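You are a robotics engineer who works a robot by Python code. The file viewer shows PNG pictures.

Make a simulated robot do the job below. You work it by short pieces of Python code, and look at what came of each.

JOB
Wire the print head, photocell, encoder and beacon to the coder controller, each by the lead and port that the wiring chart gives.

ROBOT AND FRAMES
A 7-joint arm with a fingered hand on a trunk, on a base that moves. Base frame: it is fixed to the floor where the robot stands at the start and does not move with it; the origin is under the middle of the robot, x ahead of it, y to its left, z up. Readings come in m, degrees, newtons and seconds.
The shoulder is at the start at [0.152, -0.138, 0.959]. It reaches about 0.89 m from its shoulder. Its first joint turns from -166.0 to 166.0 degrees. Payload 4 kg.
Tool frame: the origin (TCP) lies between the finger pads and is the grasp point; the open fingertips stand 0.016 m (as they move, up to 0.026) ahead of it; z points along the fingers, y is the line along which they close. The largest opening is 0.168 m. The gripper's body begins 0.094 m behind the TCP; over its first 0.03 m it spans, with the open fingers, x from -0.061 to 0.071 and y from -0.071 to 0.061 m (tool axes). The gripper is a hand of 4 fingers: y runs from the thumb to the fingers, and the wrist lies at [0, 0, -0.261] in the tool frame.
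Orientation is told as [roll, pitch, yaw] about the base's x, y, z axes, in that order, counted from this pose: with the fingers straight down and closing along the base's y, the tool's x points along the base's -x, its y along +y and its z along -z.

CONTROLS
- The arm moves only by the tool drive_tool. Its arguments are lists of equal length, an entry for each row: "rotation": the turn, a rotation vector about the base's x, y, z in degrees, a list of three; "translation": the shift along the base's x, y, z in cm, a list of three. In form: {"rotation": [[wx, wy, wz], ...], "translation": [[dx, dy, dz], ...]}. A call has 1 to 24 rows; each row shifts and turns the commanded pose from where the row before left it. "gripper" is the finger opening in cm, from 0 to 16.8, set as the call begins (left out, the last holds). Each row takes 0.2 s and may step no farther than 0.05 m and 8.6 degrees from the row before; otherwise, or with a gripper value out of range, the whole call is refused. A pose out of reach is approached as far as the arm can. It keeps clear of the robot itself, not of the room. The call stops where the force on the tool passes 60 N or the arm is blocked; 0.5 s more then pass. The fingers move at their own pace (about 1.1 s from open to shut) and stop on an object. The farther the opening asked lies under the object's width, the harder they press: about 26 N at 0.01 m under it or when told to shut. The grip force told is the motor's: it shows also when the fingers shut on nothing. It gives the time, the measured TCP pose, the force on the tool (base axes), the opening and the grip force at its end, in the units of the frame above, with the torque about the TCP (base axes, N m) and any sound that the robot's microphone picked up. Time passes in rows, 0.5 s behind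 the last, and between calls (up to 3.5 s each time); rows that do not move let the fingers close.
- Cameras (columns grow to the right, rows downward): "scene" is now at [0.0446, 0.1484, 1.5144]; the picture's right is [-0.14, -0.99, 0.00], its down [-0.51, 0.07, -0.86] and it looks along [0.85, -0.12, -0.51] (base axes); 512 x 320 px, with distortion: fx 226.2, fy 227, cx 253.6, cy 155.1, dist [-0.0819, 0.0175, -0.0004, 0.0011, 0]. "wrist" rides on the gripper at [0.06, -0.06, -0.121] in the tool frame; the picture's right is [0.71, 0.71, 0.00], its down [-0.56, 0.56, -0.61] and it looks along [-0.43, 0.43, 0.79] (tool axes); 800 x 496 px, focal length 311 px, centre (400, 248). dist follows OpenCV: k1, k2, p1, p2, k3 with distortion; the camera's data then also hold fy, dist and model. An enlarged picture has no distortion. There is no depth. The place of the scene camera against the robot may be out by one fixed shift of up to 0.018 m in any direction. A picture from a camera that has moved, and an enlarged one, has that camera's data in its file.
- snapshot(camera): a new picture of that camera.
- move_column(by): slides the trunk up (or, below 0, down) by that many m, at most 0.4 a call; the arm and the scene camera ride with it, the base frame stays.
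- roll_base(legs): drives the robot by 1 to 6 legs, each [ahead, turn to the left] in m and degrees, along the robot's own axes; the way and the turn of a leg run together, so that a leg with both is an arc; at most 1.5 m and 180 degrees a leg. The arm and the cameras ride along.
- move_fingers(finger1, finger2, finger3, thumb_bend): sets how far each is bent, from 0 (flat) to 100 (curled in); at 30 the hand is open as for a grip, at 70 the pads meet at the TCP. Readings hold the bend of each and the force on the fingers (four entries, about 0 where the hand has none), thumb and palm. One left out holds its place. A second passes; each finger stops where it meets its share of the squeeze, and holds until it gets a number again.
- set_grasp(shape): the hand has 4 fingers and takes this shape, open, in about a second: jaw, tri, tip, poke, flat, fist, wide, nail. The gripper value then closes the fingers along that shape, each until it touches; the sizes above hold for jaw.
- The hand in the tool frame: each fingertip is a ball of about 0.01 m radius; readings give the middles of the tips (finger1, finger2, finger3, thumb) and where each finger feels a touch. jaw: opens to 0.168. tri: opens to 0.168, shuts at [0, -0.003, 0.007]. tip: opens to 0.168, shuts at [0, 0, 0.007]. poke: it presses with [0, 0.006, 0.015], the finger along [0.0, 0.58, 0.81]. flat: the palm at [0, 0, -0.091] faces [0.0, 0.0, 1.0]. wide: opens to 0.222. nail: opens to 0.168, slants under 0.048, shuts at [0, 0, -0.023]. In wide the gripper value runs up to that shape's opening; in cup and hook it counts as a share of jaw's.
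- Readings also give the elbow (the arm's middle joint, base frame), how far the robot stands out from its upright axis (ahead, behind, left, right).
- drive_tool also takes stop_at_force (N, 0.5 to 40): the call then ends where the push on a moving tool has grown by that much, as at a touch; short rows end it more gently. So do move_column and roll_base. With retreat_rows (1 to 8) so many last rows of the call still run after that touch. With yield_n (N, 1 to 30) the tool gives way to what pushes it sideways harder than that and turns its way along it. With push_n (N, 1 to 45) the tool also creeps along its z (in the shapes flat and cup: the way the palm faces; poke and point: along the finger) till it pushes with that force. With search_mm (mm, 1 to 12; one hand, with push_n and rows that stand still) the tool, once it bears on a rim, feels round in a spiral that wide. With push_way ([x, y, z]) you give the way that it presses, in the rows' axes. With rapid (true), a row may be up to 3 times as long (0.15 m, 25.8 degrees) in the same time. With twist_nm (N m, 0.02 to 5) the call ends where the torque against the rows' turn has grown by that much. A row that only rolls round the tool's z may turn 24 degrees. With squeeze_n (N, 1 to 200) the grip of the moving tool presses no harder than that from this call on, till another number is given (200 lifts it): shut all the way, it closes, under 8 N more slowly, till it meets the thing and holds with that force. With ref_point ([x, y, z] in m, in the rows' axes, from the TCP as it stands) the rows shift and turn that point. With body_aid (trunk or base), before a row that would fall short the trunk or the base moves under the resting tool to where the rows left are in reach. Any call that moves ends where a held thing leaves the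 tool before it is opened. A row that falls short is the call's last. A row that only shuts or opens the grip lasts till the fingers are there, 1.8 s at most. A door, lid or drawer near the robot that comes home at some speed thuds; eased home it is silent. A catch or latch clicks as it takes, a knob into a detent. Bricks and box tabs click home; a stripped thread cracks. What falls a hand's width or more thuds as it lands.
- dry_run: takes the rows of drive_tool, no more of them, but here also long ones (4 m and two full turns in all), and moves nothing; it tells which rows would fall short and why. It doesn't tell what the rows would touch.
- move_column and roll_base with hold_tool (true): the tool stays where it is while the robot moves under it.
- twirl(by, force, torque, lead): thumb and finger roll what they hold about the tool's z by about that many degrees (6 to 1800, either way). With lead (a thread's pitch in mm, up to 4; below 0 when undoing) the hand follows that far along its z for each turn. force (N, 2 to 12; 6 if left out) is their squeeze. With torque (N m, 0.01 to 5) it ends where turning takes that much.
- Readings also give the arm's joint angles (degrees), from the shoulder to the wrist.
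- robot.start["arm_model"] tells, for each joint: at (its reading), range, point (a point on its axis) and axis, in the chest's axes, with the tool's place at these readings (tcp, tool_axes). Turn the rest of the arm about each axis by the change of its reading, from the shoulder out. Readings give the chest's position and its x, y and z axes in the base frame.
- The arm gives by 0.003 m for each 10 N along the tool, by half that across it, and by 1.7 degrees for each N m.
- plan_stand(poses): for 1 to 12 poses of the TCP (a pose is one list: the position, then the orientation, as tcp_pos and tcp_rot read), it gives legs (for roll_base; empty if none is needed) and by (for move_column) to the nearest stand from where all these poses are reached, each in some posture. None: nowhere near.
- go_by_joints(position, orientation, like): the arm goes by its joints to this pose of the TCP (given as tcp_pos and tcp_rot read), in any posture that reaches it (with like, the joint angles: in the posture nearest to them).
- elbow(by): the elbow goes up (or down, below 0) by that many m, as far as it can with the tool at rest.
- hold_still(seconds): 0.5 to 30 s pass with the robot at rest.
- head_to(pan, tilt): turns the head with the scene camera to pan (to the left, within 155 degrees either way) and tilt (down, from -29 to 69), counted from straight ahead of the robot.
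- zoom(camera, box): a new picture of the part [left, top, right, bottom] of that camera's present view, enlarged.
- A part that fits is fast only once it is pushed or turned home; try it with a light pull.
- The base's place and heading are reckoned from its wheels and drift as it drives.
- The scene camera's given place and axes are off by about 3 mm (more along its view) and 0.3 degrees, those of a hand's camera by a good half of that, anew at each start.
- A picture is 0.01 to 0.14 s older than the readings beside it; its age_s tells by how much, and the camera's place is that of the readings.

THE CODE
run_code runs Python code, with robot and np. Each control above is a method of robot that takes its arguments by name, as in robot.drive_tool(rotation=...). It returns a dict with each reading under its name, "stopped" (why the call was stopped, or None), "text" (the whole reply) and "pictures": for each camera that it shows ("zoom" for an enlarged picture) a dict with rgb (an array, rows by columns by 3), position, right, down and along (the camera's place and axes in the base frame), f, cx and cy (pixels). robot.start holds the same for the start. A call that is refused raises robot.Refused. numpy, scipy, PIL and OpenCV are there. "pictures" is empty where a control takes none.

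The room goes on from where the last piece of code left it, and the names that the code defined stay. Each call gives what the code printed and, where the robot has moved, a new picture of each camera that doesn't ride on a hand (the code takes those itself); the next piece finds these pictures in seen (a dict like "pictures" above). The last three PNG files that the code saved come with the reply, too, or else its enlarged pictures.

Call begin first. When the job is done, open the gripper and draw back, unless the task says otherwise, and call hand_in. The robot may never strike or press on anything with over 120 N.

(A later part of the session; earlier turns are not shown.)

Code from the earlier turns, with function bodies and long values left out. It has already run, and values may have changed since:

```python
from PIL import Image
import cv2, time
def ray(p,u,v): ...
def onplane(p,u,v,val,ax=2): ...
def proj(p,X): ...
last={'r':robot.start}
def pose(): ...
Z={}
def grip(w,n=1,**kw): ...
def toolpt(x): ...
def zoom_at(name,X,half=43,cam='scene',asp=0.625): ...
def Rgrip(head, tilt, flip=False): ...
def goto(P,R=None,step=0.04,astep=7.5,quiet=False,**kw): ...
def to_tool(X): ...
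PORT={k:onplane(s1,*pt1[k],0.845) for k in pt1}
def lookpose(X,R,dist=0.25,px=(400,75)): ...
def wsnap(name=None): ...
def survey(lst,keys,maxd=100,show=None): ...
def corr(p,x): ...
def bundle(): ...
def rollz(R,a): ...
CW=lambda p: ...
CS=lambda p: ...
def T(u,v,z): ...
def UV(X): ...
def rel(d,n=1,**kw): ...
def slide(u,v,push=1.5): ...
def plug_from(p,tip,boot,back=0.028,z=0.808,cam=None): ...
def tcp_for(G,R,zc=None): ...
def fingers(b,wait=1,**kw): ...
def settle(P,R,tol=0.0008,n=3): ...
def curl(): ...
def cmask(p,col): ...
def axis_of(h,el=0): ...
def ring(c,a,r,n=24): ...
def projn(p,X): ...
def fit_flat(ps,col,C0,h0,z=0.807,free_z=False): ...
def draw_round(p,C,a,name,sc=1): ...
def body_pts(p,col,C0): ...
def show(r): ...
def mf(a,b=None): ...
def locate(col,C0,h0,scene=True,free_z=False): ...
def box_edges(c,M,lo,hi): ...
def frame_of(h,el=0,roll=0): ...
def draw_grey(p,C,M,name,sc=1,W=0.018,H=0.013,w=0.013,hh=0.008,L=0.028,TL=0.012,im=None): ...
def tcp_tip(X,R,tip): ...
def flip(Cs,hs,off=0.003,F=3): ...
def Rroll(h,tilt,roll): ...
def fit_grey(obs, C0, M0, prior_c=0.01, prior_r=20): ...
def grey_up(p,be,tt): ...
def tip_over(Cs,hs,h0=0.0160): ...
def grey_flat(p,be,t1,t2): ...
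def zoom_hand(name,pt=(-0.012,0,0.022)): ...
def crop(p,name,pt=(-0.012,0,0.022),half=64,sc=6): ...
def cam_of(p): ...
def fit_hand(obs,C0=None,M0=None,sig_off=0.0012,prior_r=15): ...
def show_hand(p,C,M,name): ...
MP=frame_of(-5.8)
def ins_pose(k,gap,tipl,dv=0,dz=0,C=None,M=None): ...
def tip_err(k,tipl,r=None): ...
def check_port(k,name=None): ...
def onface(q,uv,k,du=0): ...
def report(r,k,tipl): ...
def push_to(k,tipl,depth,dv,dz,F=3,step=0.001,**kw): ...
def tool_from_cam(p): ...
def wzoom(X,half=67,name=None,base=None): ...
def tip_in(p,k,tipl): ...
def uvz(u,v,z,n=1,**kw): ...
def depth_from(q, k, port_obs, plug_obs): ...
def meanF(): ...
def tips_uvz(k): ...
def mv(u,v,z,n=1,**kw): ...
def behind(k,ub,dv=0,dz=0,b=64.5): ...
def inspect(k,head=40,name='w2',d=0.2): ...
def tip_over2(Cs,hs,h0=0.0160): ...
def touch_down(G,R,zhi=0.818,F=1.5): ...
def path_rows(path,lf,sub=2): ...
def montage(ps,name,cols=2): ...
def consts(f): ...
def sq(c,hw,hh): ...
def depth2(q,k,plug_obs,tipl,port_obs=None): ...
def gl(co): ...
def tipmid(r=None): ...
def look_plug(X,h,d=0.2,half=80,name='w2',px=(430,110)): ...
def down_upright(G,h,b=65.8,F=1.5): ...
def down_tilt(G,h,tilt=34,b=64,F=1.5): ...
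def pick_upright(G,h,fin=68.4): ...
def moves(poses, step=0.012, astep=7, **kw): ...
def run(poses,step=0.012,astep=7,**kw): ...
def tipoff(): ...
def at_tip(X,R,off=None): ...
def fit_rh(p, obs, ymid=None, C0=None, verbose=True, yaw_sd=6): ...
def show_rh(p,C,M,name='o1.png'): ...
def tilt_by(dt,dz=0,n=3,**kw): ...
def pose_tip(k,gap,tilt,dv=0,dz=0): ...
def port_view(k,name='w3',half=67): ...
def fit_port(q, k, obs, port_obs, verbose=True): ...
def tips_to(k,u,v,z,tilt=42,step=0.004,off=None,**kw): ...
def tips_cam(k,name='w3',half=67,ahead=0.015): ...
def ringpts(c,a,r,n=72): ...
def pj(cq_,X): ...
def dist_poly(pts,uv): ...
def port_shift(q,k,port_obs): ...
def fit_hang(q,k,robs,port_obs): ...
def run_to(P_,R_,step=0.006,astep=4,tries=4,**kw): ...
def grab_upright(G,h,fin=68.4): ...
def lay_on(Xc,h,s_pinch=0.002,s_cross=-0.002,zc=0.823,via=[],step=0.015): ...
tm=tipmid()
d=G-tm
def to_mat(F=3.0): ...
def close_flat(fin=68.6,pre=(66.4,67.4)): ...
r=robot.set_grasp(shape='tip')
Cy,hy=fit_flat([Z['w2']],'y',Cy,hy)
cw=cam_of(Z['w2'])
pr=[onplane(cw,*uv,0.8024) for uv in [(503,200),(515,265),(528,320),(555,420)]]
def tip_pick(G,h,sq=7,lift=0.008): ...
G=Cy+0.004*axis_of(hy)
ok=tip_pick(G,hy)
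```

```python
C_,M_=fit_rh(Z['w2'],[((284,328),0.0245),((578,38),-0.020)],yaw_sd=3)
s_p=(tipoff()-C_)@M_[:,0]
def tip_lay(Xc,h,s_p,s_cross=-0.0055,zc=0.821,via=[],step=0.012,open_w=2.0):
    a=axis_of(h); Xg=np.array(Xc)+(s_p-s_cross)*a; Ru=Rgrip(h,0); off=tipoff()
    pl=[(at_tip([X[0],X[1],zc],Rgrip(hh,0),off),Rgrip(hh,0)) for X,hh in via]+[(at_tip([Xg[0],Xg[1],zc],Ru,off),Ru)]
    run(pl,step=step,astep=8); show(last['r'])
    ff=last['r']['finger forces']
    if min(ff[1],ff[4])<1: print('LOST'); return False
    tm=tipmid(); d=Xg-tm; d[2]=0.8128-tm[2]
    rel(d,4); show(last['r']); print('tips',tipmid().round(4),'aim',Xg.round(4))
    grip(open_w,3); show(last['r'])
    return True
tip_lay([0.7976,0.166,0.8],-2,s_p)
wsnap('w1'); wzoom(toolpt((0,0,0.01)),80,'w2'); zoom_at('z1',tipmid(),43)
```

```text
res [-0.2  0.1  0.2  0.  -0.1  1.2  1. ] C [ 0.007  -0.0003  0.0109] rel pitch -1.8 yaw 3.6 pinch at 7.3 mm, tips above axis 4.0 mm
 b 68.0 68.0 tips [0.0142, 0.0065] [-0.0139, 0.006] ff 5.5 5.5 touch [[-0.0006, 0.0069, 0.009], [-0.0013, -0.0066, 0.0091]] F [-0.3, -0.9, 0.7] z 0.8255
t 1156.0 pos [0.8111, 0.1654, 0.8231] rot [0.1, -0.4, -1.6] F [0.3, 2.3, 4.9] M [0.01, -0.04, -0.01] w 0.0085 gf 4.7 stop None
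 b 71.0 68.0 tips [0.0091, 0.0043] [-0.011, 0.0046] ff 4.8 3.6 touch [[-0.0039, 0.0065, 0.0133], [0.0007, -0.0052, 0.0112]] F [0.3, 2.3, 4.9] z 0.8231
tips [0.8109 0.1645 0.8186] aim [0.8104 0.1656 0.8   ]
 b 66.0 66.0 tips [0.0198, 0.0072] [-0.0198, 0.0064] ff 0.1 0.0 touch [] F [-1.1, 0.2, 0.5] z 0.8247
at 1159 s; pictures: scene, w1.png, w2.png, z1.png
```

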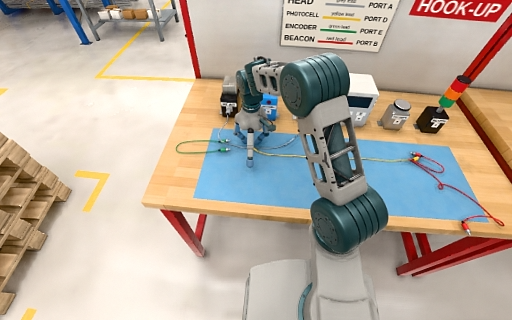

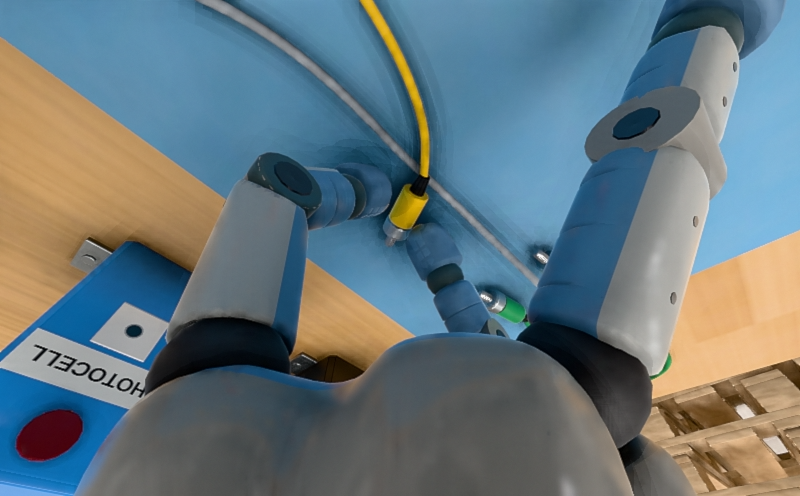

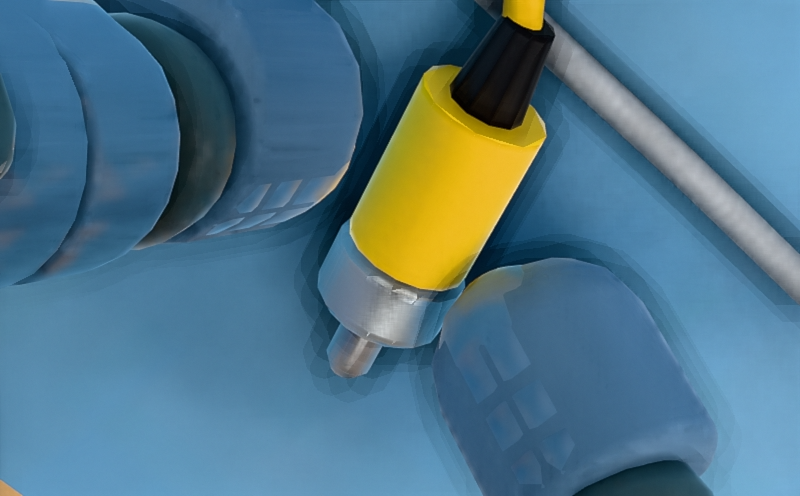

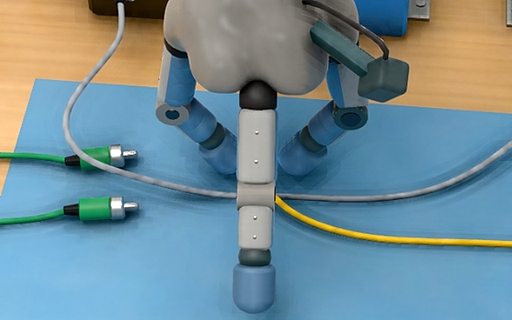

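```python
rel([0,0,0.03],3)
run([(T(-0.17,0.32,0.875),Rgrip(10,0))],step=0.015)
r=robot.set_grasp(shape='nail'); last['r']=r
for w_ in (1.3,2.4):
    grip(w_,3,squeeze_n=5); print(w_,last['r']['fingertips'],last['r']['bend'])
wsnap('w1'); zoom_at('z1',toolpt((0,0,0)),43)
```

```text
t 1159.5 pos [0.8123, 0.1637, 0.852] rot [0.1, -0.4, -1.6] F [-0.7, -0.8, 0.2] M [0.02, 0.01, -0.02] w 0.0196 gf 0.1 stop None
1.3 [[0.1218, -0.0001, -0.0111], [-0.0002, 0.016, -0.0242], [-0.1222, 0.0011, -0.011], [-0.0001, -0.0153, -0.0242]] [7.0, 75.0, 7.0, 53.0]
2.4 [[0.1243, 0.0004, -0.0125], [0.0003, 0.0208, -0.023], [-0.1244, 0.0002, -0.012], [0.0001, -0.0218, -0.0235]] [5.0, 72.0, 5.0, 48.0]
at 1166 s; pictures: scene, w1.png, z1.png
```

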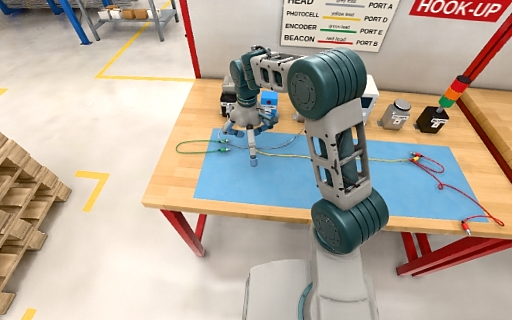

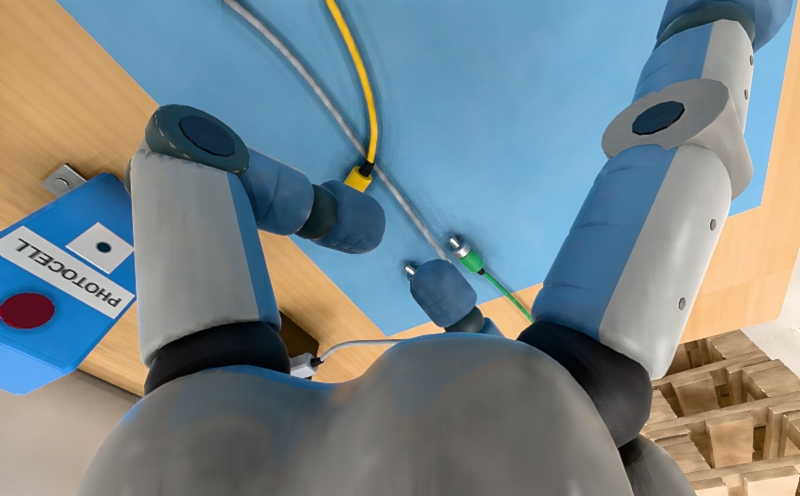

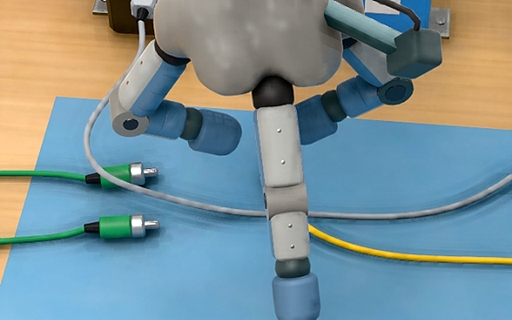

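```python
r=robot.set_grasp(shape='tip'); last['r']=r
grip(2.8,2)
Xq=np.array([0.806,0.163,0.807])
Rl=Rgrip(20,0); Pl=lookpose(Xq,Rl,0.2,(360,100)); print(UV(Pl), UV(Pl+Rl@np.array([-0.134,0,-0.012])))
```

```text
[-0.14805154  0.35785689  0.87998831] [-0.02730722  0.41596721  0.89198831]
at 1170 s; pictures: scene
```

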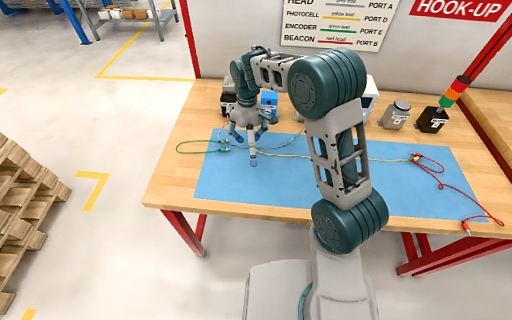

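```python
run([(Pl,Rl)],step=0.015); robot.hold_still(seconds=0.5)
wsnap('w1'); wzoom(Xq,100,'w2')
Cy,hy=fit_flat([Z['w2']],'y',Xq,15)
draw_round(Z['w2'],Cy,axis_of(hy),'o1.png')
zoom_at('z1',T(-0.15,0.25,0.8),55)
```

```text
fit [0.8069 0.1696 0.807 ] 19.2 rms mm 0.52
at 1171 s; pictures: scene, w2.png, o1.png, z1.png
```

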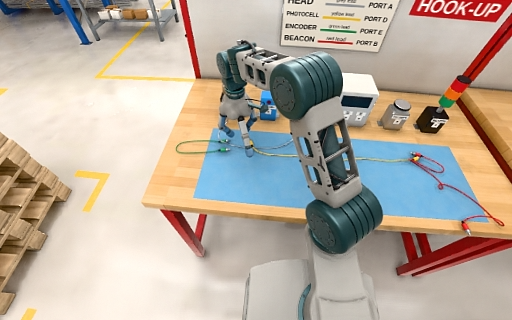

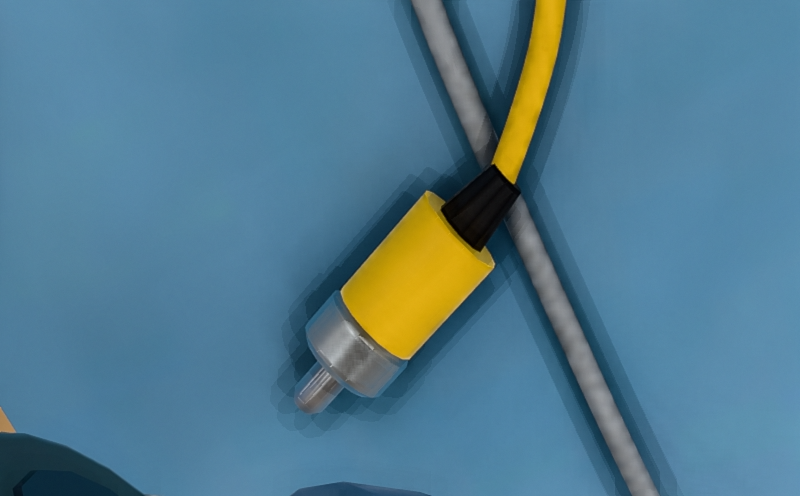

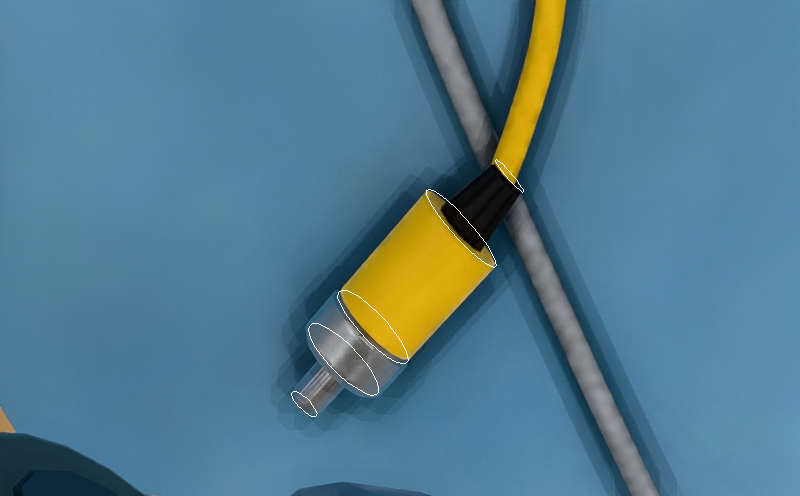

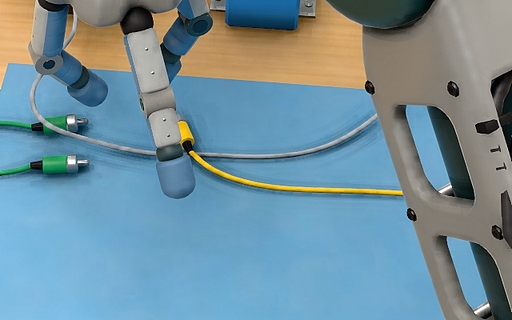

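```python
cw=cam_of(Z['w2']); cs=cam_of(Z['z1'])
pr=[onplane(cw,*uv,0.8024) for uv in [(427,3),(454,70),(480,135),(545,275),(640,490)]]
print([x.round(4) for x in pr]); print([UV(x).round(3) for x in pr])
ps=[onplane(cs,*uv,0.8024) for uv in [(210,156),(240,157),(270,156),(300,153),(330,146)]]
print([x.round(4) for x in ps])
Image.fromarray(Z['w1']['rgb'].astype(np.uint8)).save('o2.png')
```

```text
[array([0.7893, 0.1401, 0.8024]), array([0.7897, 0.1486, 0.8024]), array([0.79  , 0.1572, 0.8024]), array([0.7897, 0.1782, 0.8024]), array([0.7897, 0.216 , 0.8024])]
[array([-0.154,  0.286,  0.802]), array([-0.155,  0.295,  0.802]), array([-0.155,  0.303,  0.802]), array([-0.158,  0.324,  0.802]), array([-0.162,  0.362,  0.802])]
[array([0.7861, 0.1464, 0.8024]), array([0.7851, 0.1218, 0.8024]), array([0.7863, 0.0971, 0.8024]), array([0.7896, 0.0723, 0.8024]), array([0.7973, 0.0471, 0.8024])]
at 1171 s; pictures: o2.png
```

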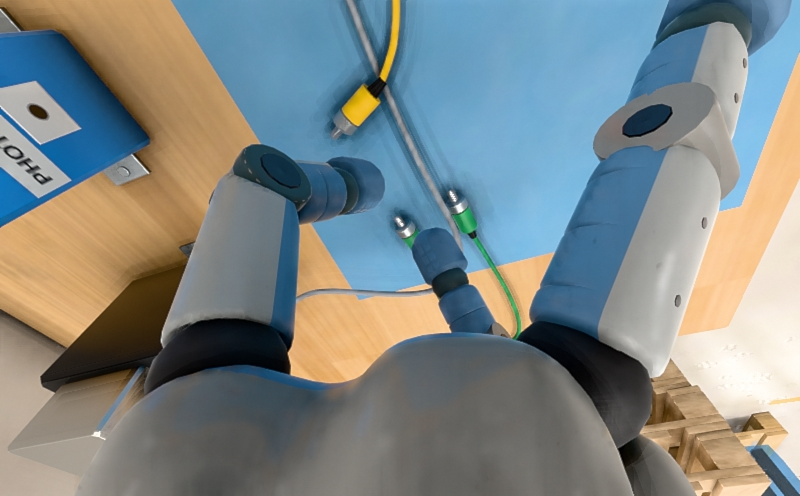

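```python
G=Cy+0.000*axis_of(hy)
ok=tip_pick(G,hy-4,sq=4,lift=0.02)
if ok:
    h=53; a=axis_of(h); Xg=np.array([0.7886,0.125,0.8])+0.002*a; Ru=Rgrip(h,0); off=tipoff()
    run([(at_tip([Xg[0],Xg[1],0.831],Ru,off),Ru),(at_tip([Xg[0],Xg[1],0.822],Ru,off),Ru)],step=0.012,astep=8); show(last['r'])
    tm=tipmid(); d=Xg-tm; d[2]=0.8165-tm[2]
    rel(d,3); show(last['r']); print('tips',tipmid().round(4),'aim',Xg.round(4))
wsnap('w1'); wzoom(toolpt((0,0,0.01)),80,'w2'); zoom_at('z1',tipmid(),43)
```

```text
t 1173.9 pos [0.8082, 0.168, 0.8224] rot [0.1, -0.2, 14.9] F [-0.6, 0.7, 0.0] M [0.02, -0.01, 0.01] w 0.0279 gf 0.0 stop None
t 1175.7 pos [0.8086, 0.1692, 0.8177] rot [0.1, -0.2, 14.9] F [-0.2, -0.2, 1.5] M [0.01, -0.02, 0.0] w 0.0292 gf 0.0 stop stopped in row 7: the force on the tool changed by as much as was asked; the commanded pose now lies on the row's line, as far along as the tool got
tips [0.8086 0.1691 0.812 ] err [ 1.5 -0.9]
 b 68.0 68.0 tips [0.0143, 0.0073] [-0.0139, 0.0075] ff 5.0 4.7 touch [[-0.0007, 0.0074, 0.0113], [0.0009, -0.0079, 0.0104]] F [0.1, 0.3, 3.4] z 0.8179
[0.80861561 0.16895077 0.81050093]
t 1178.5 pos [0.8076, 0.1686, 0.8374] rot [0.1, -0.2, 14.8] F [0.4, 0.1, 1.3] M [0.01, 0.02, -0.03] w 0.0087 gf 3.8 stop None
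 b 68.0 68.0 tips [0.0143, 0.0073] [-0.0139, 0.0075] ff 3.5 3.4 touch [[-0.0009, 0.0065, 0.0092], [0.0005, -0.0067, 0.0094]] F [0.4, 0.1, 1.3] z 0.8374
 b 68.0 68.0 tips [0.0143, 0.0073] [-0.0139, 0.0075] ff 3.6 3.3 touch [[-0.0007, 0.0068, 0.0089], [-0.0002, -0.0069, 0.0093]] F [-0.2, 0.0, -0.4] z 0.8279
t 1181.1 pos [0.7884, 0.1285, 0.8261] rot [-0.3, 0.0, 53.0] F [0.5, -0.3, -0.9] M [-0.03, -0.03, -0.01] w 0.0087 gf 4.2 stop None
 b 68.0 68.0 tips [0.0143, 0.0073] [-0.0139, 0.0075] ff 3.6 3.3 touch [[-0.001, 0.007, 0.009], [-0.0004, -0.0069, 0.0091]] F [0.5, -0.3, -0.9] z 0.8261
tips [0.7884 0.1287 0.8187] aim [0.7898 0.1266 0.8   ]
at 1181 s; pictures: scene, w1.png, w2.png, z1.png
```

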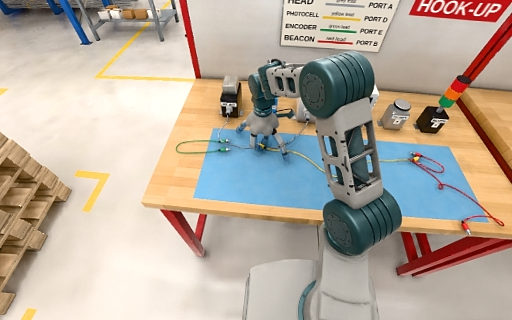

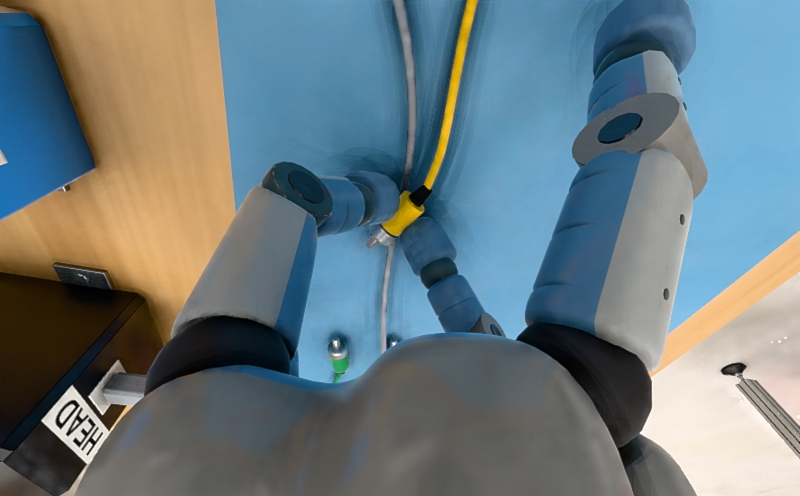

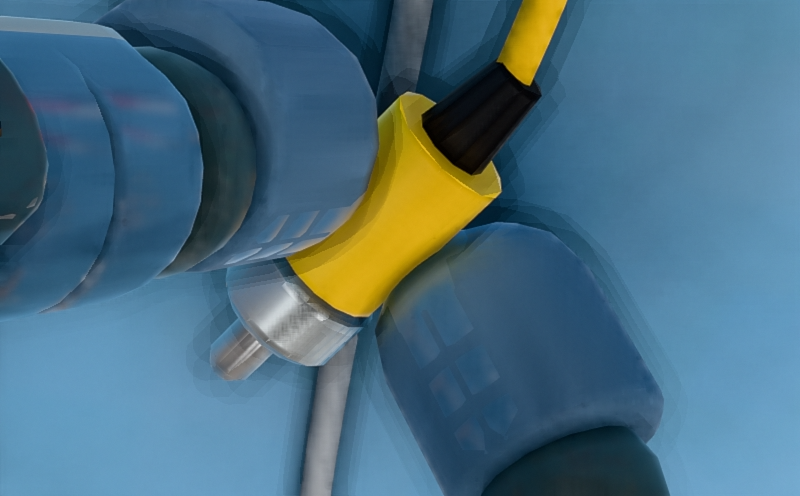

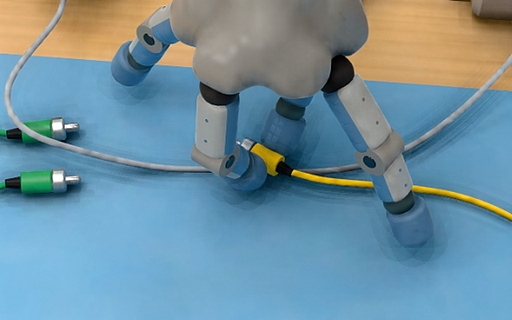

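```python
C_,M_=fit_rh(Z['w2'],[((233,356),0.0245),((520,78),-0.020)],yaw_sd=3)
def crossing(p,C,M,uvs,zr=0.8024):
    cw=cam_of(p); P_,R_=p['tcp']; A_,B_=[onplane(cw,*uv,zr) for uv in uvs]
    Cw=P_+R_@C; a=R_@M[:,0]; dr=(B_-A_)/np.linalg.norm(B_-A_)
    s,t=np.linalg.solve(np.c_[a[:2],-dr[:2]],(A_-Cw)[:2]); n=np.array([dr[1],-dr[0],0]); 
    if n@a<0: n=-n
    ang=np.degrees(np.arccos(abs(a[:2]@dr[:2])/np.linalg.norm(a[:2])))
    print('crossing at s=%.1f mm, angle %.0f'%(s*1000,ang)); return s,n,a
s,n,a=crossing(Z['w2'],C_,M_,[(408,40),(328,420)])
d=n*((s+0.002)*(a@n)); print(d)
rel(d+np.array([0,0,-0.003]),2)
rel([0,0,-0.007],7,squeeze_n=1.0,stop_at_force=4)
show(last['r']); print(tipmid())
wsnap('w1'); wzoom(toolpt((0,0,0.01)),80,'w2')
```

```text
res [-0.2  0.   0.2  0.  -0.1  1.1  0.8] C [0.0012 0.     0.0106] rel pitch -1.5 yaw 3.2 pinch at 1.4 mm, tips above axis 3.2 mm
crossing at s=-0.5 mm, angle 32
[ 8.09633866e-04 -3.12921148e-05  0.00000000e+00]
t 1181.8 pos [0.7906, 0.128, 0.8226] rot [-0.3, 0.0, 53.0] F [-1.1, -0.6, 0.2] M [-0.01, 0.02, 0.0] w 0.0087 gf 4.2 stop None
t 1183.6 pos [0.7907, 0.1267, 0.8181] rot [-0.3, 0.0, 53.0] F [0.4, 0.2, 1.1] M [0.0, -0.01, -0.01] w 0.0084 gf 1.1 stop stopped in row 6: the force on the tool changed by as much as was asked; the commanded pose now lies on the row's line, as far along as the tool got
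 b 68.0 68.0 tips [0.0143, 0.0073] [-0.0155, 0.0074] ff 1.9 2.6 touch [[-0.0002, 0.0061, 0.0082], [-0.0001, -0.0093, 0.0108]] F [0.4, 0.2, 1.1] z 0.8181
[0.79133027 0.12647548 0.81075324]
at 1184 s; pictures: scene, w1.png, w2.png
```

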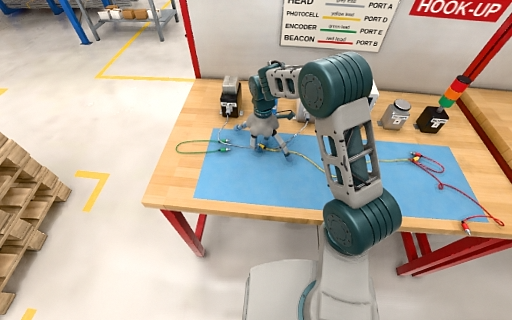

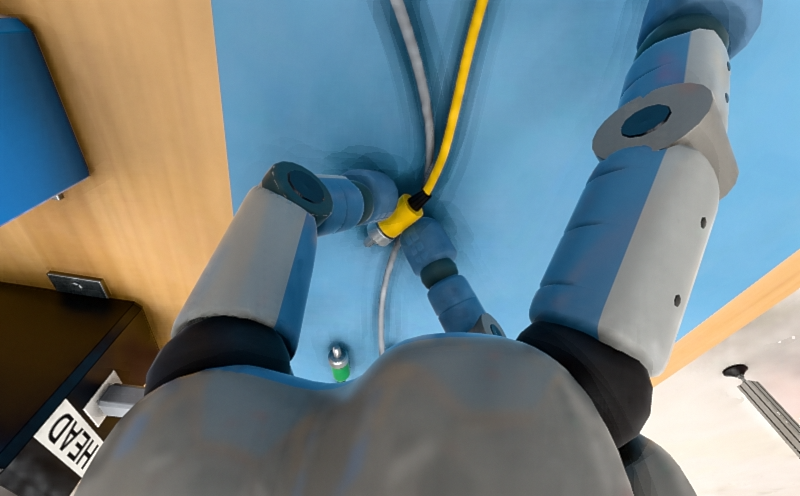

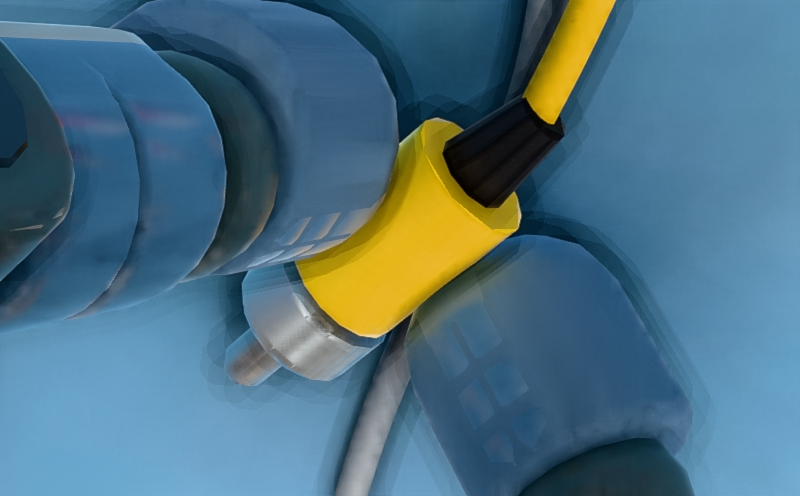

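```python
C_,M_=fit_rh(Z['w2'],[((249,361),0.0245),((544,118),-0.020)],yaw_sd=3)
show_rh(Z['w2'],C_,M_)
s,n,a=crossing(Z['w2'],C_,M_,[(533,40),(385,390)])
```

```text
res [-0.1 -0.   0.1  0.   0.   0.6  0.2] C [ 0.0005 -0.0006  0.0082] rel pitch 5.7 yaw 1.9 pinch at 0.6 mm, tips above axis 0.9 mm
crossing at s=-16.7 mm, angle 24
at 1184 s; pictures: o1.png
```

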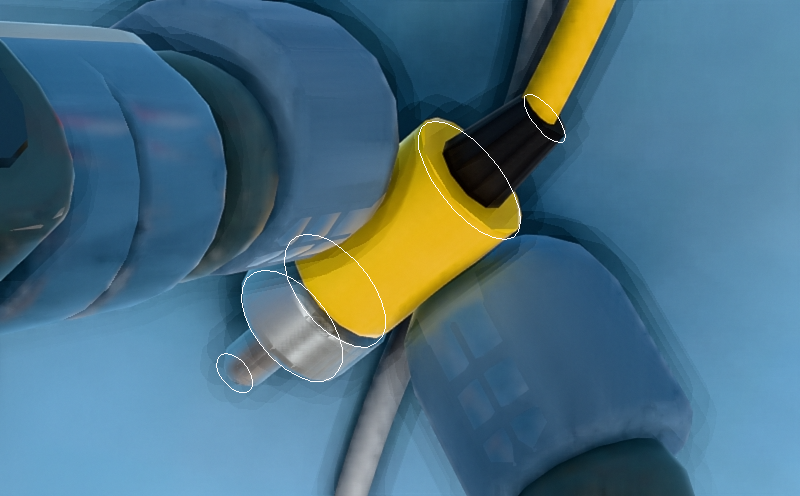

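```python
zoom_at('z1',PORT['P']+np.array([0.03,0,0.03]),43)
cs=cam_of(Z['z1'])
im=np.ascontiguousarray(Z['z1']['rgb']).astype(np.uint8).copy(); im=cv2.resize(im,None,fx=2,fy=2,interpolation=cv2.INTER_CUBIC)
for u_ in (0.0,0.03,0.06,0.09):
    pts=pj(cs,np.array([PORT['P']+MP@np.array([u_,v_,0.045]) for v_ in(-0.024,0.024)]))*2
    cv2.polylines(im,[pts.astype(np.int32)],False,(255,255,0))
Image.fromarray(im).save('o1.png')
```

```text
at 1184 s; pictures: z1.png, o1.png
```

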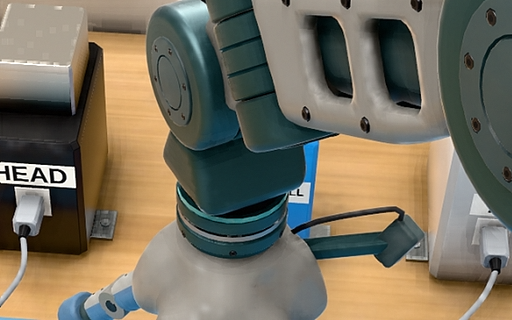

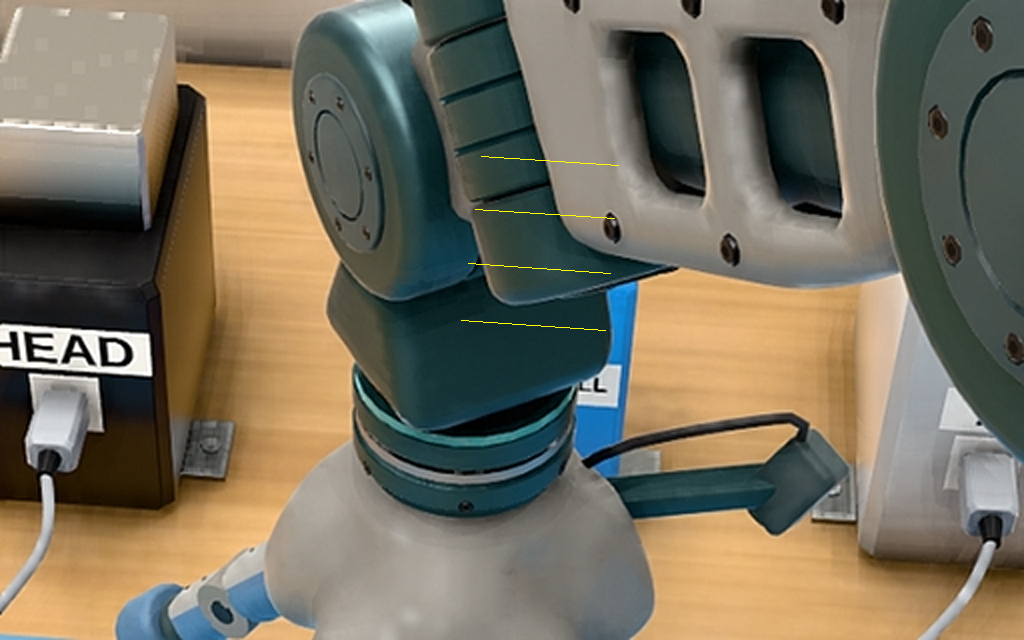

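```python
p=seen['scene']; print(p.keys(),p['position'])
for u_ in (0.0,0.03,0.06,0.09):
    print(u_,np.round(proj(p,PORT['P']+MP@np.array([u_,0,0.045])),1))
print(np.round(proj(p,PORT['P']+MP@np.array([0,0,-0.05])),1))
cw=cam_of(Z['w1'])
im=np.ascontiguousarray(Z['w1']['rgb']).astype(np.uint8).copy()
for u_ in (0.0,0.03,0.06,0.09):
    pts=pj(cw,np.array([PORT['P']+MP@np.array([u_,0.027,z_]) for z_ in(-0.05,0.045)]))
    cv2.polylines(im,[pts.astype(np.int32)],False,(255,255,0))
Image.fromarray(im).save('o1.png')
```

```text
dict_keys(['position', 'right', 'down', 'along', 'f', 'cx', 'cy', 'fy', 'dist', 'model', 'age_s', 'rgb']) [0.2351 0.1512 1.4735]
0.0 [267.4 104.2]
0.03 [267.9  99.4]
0.06 [268.3  94.9]
0.09 [268.8  90.5]
[266.3 121.8]
at 1184 s; pictures: o1.png
```

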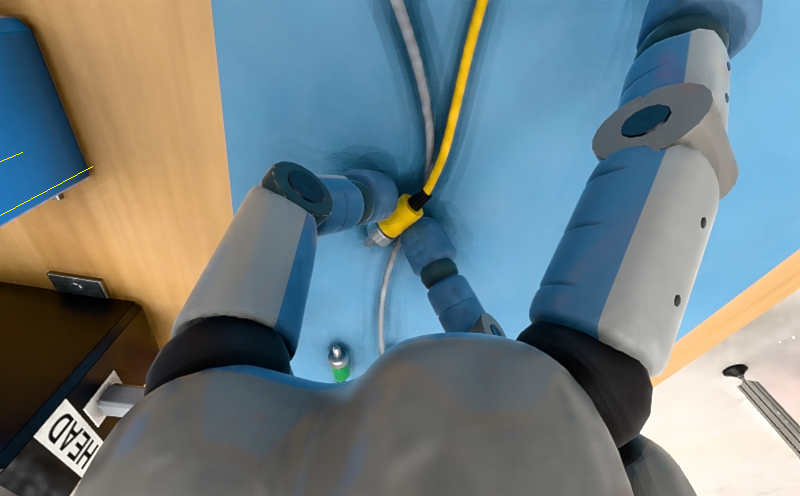

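```python
r=robot.drive_tool(rotation=[[0,0,0]]*3,translation=[[0,0,0]]*3,squeeze_n=5,push_n=2); last['r']=r; show(r)
rel([0,0,0.004],2); show(last['r'])
r=robot.move_fingers(finger1=0,finger3=0); last['r']=r; show(r); print(r['fingertips'])
wsnap('w1'); wzoom(toolpt((0,0,0.01)),80,'w2')
```

```text
b 68.0 68.0 tips [0.0143, 0.0073] [-0.0141, 0.0069] ff 6.8 5.4 touch [[-0.0001, 0.008, 0.0101], [-0.0001, -0.0069, 0.0077]] F [0.6, 0.1, 2.7] z 0.8177
t 1185.6 pos [0.7904, 0.1256, 0.8202] rot [-0.3, 0.0, 53.0] F [-0.1, 0.2, 0.6] M [0.0, -0.01, 0.03] w 0.0085 gf 4.6 stop None
 b 68.0 68.0 tips [0.0143, 0.0073] [-0.0141, 0.0069] ff 4.9 4.7 touch [[-0.0001, 0.0052, 0.0073], [0.0002, -0.0073, 0.008]] F [-0.1, 0.2, 0.6] z 0.8202
 b 68.0 68.0 tips [0.0143, 0.0073] [-0.0141, 0.0069] ff 4.9 4.7 touch [[0.0003, 0.0064, 0.0079], [-0.0003, -0.0075, 0.0069]] F [0.1, 0.0, 0.0] z 0.8202
[[0.1112, 0.0006, -0.0033], [-0.0003, 0.0143, 0.0073], [-0.1114, -0.0002, -0.0031], [0.0, -0.0141, 0.0069]]
at 1187 s; pictures: scene, w1.png, w2.png
```

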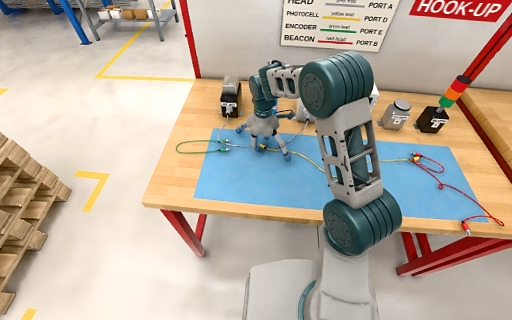

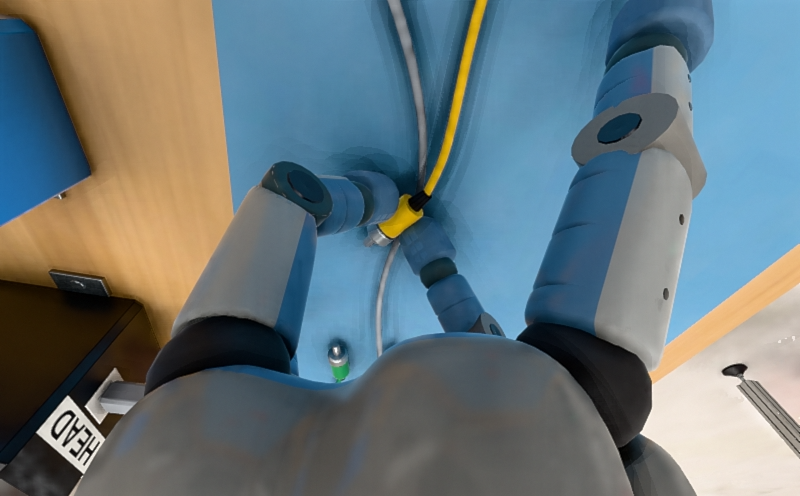

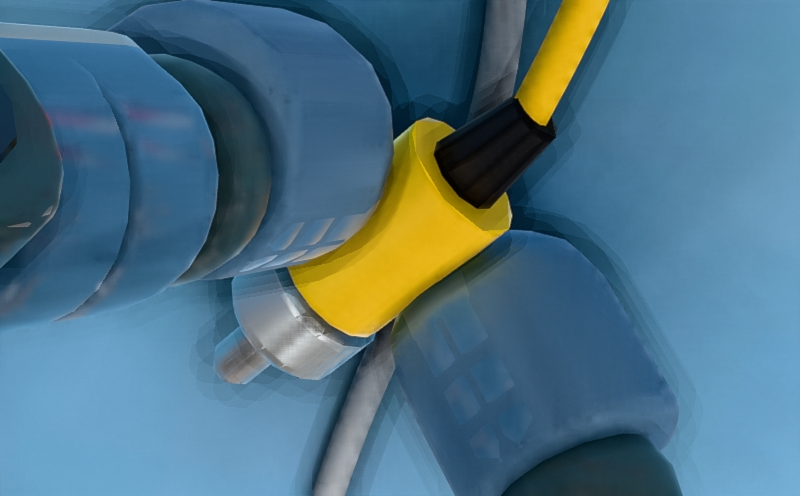

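```python
r=robot.drive_tool(rotation=[[0,0,0]]*4,translation=[[0,0,0]]*4,gripper=0,squeeze_n=5); last['r']=r; show(r); print(r['fingertips'])
r=robot.move_fingers(finger1=54); last['r']=r; show(r); print(r['fingertips'])
r=robot.drive_tool(rotation=[[0,0,0]]*3,translation=[[0,0,0]]*3,squeeze_n=9); last['r']=r; show(r); print(r['fingertips'])
r=robot.drive_tool(rotation=[[0,0,0]]*2,translation=[[0,0,0]]*2,squeeze_n=5); last['r']=r; show(r)
wsnap('w1'); wzoom(toolpt((0,0,0.01)),80,'w2')
```

```text
b 68.0 68.0 tips [0.0143, 0.0073] [-0.0141, 0.0069] ff 4.8 4.7 touch [[-0.001, 0.0056, 0.0084], [0.0004, -0.0068, 0.0078]] F [0.8, -0.3, -0.6] z 0.8202
[[0.1088, 0.0006, -0.0005], [-0.0003, 0.0143, 0.0073], [-0.1038, -0.0001, 0.0007], [0.0, -0.0141, 0.0069]]
 b 68.0 68.0 tips [0.0143, 0.0073] [-0.0141, 0.0069] ff 4.7 4.7 touch [[0.0005, 0.0062, 0.0083], [-0.0003, -0.0065, 0.0083]] F [0.3, 0.4, -0.6] z 0.8202
[[0.0967, 0.0001, 0.0049], [-0.0003, 0.0143, 0.0073], [-0.1031, -0.0003, 0.0029], [0.0, -0.0141, 0.0069]]
 b 68.0 68.0 tips [0.0143, 0.0073] [-0.0141, 0.0069] ff 4.9 4.7 touch [[-0.0003, 0.0054, 0.0081], [-0.0001, -0.0071, 0.0076]] F [0.2, 0.0, 0.5] z 0.8202
[[0.0847, 0.0004, 0.0104], [-0.0003, 0.0143, 0.0073], [-0.1031, -0.0003, 0.0029], [0.0, -0.0141, 0.0069]]
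 b 68.0 68.0 tips [0.0143, 0.0073] [-0.0141, 0.0069] ff 4.8 4.7 touch [[0.0782, 0.0003, 0.0204], [0.0002, 0.0062, 0.008], [0.0002, -0.0069, 0.0076]] F [-0.9, 0.5, 1.0] z 0.8204
at 1191 s; pictures: scene, w1.png, w2.png
```

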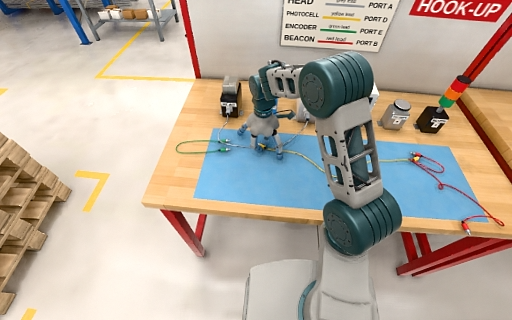

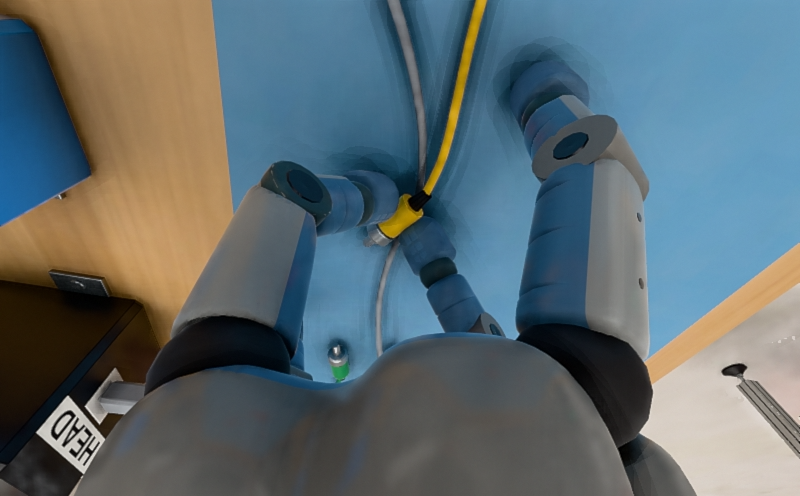

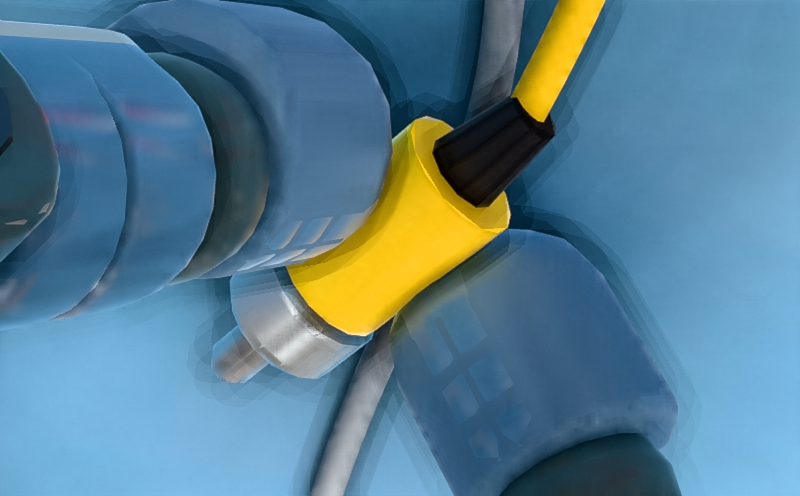

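```python
print(last['r']['shape'])
r=robot.move_fingers(finger1=25); last['r']=r
r=robot.drive_tool(rotation=[[0,0,0]],translation=[[0,0,0]],squeeze_n=200); last['r']=r
mf(64)
rel([0,0,0.03],3)
run([(T(-0.25,0.25,0.95),Rgrip(84,0))],step=0.02)
def curl2(first='finger3',second='finger1',b2=88):
    last['r']=robot.move_fingers(finger2=50,thumb_bend=50,**{second:40})
    i1=0 if first=='finger1' else 2
    for i in range(8):
        last['r']=robot.move_fingers(**{first:100})
        if last['r']['bend'][i1]>=99: break
    for i in range(3):
        last['r']=robot.move_fingers(**{second:b2})
    last['r']=robot.hold_still(seconds=1.0)
    print(last['r']['bend'],last['r']['fingertips'],last['r']['finger forces'])
curl2()
mf(68)
p=zoom_hand('z1',(0,0,-0.03))
```

```text
fingers
 b 64.0 64.0 tips [0.0223, 0.0056] [-0.0224, 0.0065] ff 0.0 0.0 touch [] F [0.4, 0.6, 0.5] z 0.8204
t 1194.4 pos [0.7905, 0.125, 0.8497] rot [-0.1, -0.3, 53.0] F [-0.1, 0.1, 0.6] M [-0.01, 0.0, 0.03] w 0.0876 gf 0.1 stop None
[86.0, 50.0, 100.0, 50.0] [[-0.0151, 0.0007, -0.0226], [0.0004, 0.0511, 0.0072], [0.0233, -0.0001, -0.0536], [0.0001, -0.0505, 0.008]] [0.0, 0.0, 0.1, 0.0, 0.1, 0.0]
 b 60.0 68.0 tips [0.0293, 0.0098] [-0.0138, 0.0066] ff 0.0 0.1 touch [] F [0.3, -0.3, -0.4] z 0.9482
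at 1210 s; pictures: scene, z1.png
```

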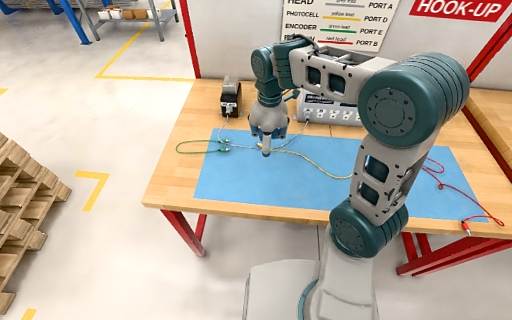

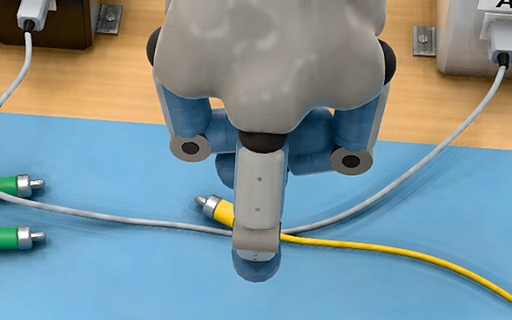

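```python
p=Z['z1']; cs=cam_of(p); P_,R_=p['tcp']
def tp(uv,y):
    d=ray(cs,*uv); d=d[1] if isinstance(d,tuple) else d; o=np.array(cs['position'])
    t=(y-(o-P_)@R_[:,1])/(d@R_[:,1]); return R_.T@(o+t*d-P_)
kf=tp((190,147),0.011); kr=tp((351,161),0.011); rad=np.linalg.norm(tp((170,147),0.011)-kf)
print(kf.round(4),kr.round(4),rad,tp((147,47),0).round(4),tp((397,62),0).round(4), tp((259,242),0.06).round(4))
for nm,k in (('100',kf),('86',kr)):
    x,z=abs(k[0]),0.007-k[2]
    print(nm,[(t,round((x*np.cos(np.radians(t))-z*np.sin(np.radians(t))+rad)*1000,1),round((z*np.cos(np.radians(t))-x*np.sin(np.radians(t))-rad)*1000,1)) for t in (0,10,15,20,25,30,35,42)])
```

```text
[-0.036   0.011  -0.0401] [ 0.0419  0.011  -0.0386] 0.009832352197266938 [-0.0568 -0.     -0.0932] [ 0.0572  0.     -0.0945] [ 0.0014  0.06   -0.0318]
100 [(0, np.float64(45.9), np.float64(37.3)), (10, np.float64(37.2), np.float64(30.3)), (15, np.float64(32.5), np.float64(26.3)), (20, np.float64(27.6), np.float64(22.1)), (25, np.float64(22.6), np.float64(17.6)), (30, np.float64(17.5), np.float64(12.9)), (35, np.float64(12.4), np.float64(8.1)), (42, np.float64(5.1), np.float64(1.0))]
86 [(0, np.float64(51.7), np.float64(35.8)), (10, np.float64(43.1), np.float64(27.8)), (15, np.float64(38.5), np.float64(23.4)), (20, np.float64(33.6), np.float64(18.7)), (25, np.float64(28.5), np.float64(13.8)), (30, np.float64(23.3), np.float64(8.7)), (35, np.float64(18.0), np.float64(3.5)), (42, np.float64(10.4), np.float64(-3.9))]
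at 1210 s; pictures: none, as the robot has not moved
```

```python
mf(68); mf(69.5); print(last['r']['fingertips'],last['r']['bend'],last['r']['finger forces'])
mf(64.5)
look_plug(np.array([0.79,0.128,0.807]),50,0.19,half=100)
Cy,hy=fit_flat([Z['w2']],'y',np.array([0.79,0.128,0.807]),53)
draw_round(Z['w2'],Cy,axis_of(hy),'o1.png')
```

```text
b 68.0 68.0 tips [0.0142, 0.0074] [-0.0138, 0.0066] ff 0.0 0.0 touch [] F [0.4, -0.1, -0.1] z 0.9482
 b 69.0 69.0 tips [0.0121, 0.0065] [-0.0124, 0.0069] ff 0.0 0.0 touch [] F [0.1, -0.5, 0.0] z 0.9482
[[-0.0151, 0.0007, -0.0226], [0.0006, 0.0121, 0.0065], [0.0233, -0.0001, -0.0536], [0.0001, -0.0124, 0.0069]] [86.0, 69.0, 100.0, 69.0] [0.0, 0.0, 0.0, 0.1, 0.0, 0.1]
 b 64.0 64.0 tips [0.0224, 0.0062] [-0.0216, 0.0078] ff 0.0 0.0 touch [] F [-0.5, 0.8, 0.1] z 0.9482
fit [0.795  0.1264 0.807 ] 57.1 rms mm 0.52
at 1215 s; pictures: scene, w1.png, w2.png, o1.png
```

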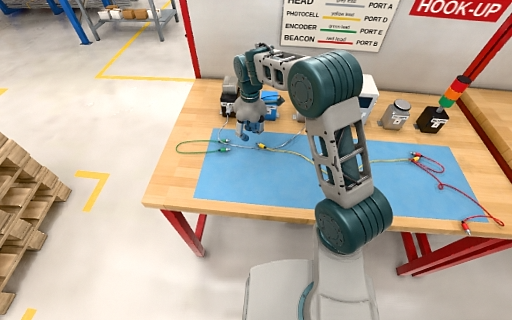

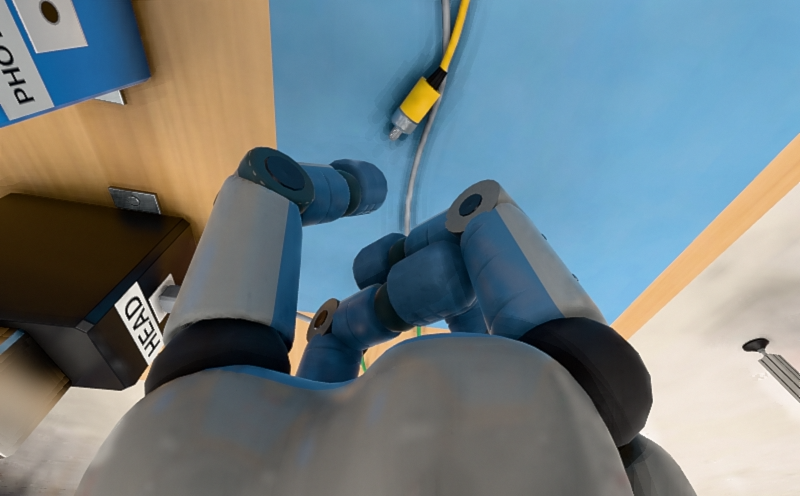

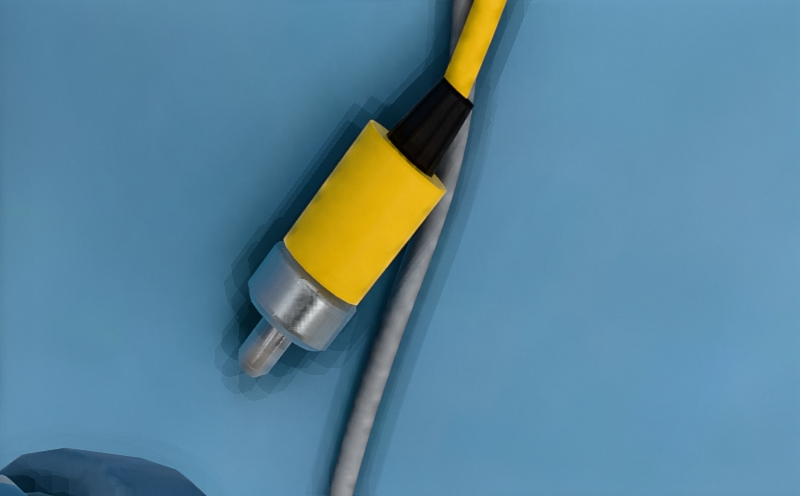

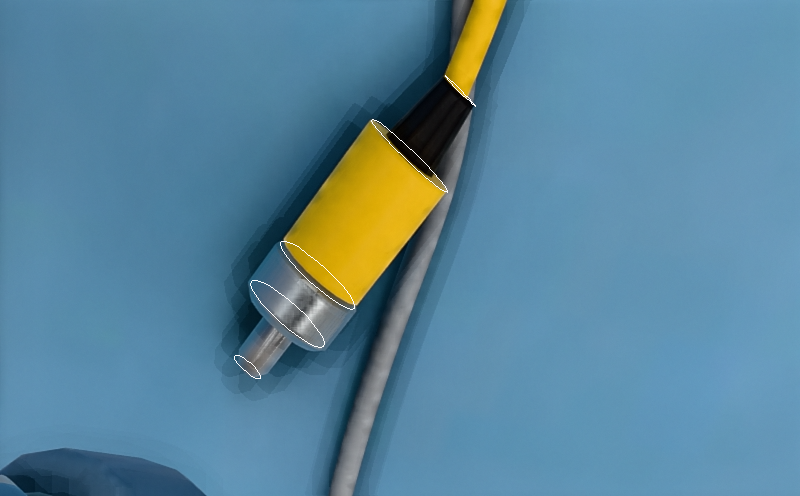

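```python
G=Cy+0.003*axis_of(hy); Ru=Rgrip(hy,0); lat=frame_of(hy)[:,1]
run([(tcp_for(G,Ru,0.835),Ru),(tcp_for(G,Ru,0.825),Ru)],step=0.012,astep=6)
tm=tipmid(); d=G-tm; d[2]=0.8172-tm[2]; rel(d,3); print(tipmid())
mf(67)
run_to(pose()[0]-0.024*lat,Ru,step=0.004); print(tipmid())
mf(64.5)
rel([0,0,0.025],3)
Xq=G-0.02*lat
look_plug(Xq,45,0.19,half=110)
Cy,hy=fit_flat([Z['w2']],'y',Xq,45)
draw_round(Z['w2'],Cy,axis_of(hy),'o1.png')
```

```text
t 1217.3 pos [0.7989, 0.1271, 0.8221] rot [0.3, 0.0, 56.7] F [0.3, 0.0, 0.4] M [-0.01, 0.02, -0.02] w 0.0245 gf 0.1 stop None
[0.79872721 0.12763226 0.81510219]
 b 67.0 67.0 tips [0.0162, 0.0066] [-0.0154, 0.0075] ff 0.1 0.1 touch [] F [-0.1, 0.1, 0.2] z 0.8225
[0.81893994 0.11585699 0.81514889]
 b 64.0 64.0 tips [0.0215, 0.0066] [-0.0211, 0.0074] ff 0.0 0.0 touch [] F [0.3, 0.3, 0.3] z 0.8222
t 1222.0 pos [0.8203, 0.1153, 0.8482] rot [-0.3, -0.4, 57.2] F [0.3, 0.3, 0.0] M [0.0, 0.02, -0.02] w 0.0244 gf 0.1 stop None
fit [0.8133 0.115  0.807 ] 31.5 rms mm 0.59
at 1224 s; pictures: scene, w1.png, w2.png, o1.png
```

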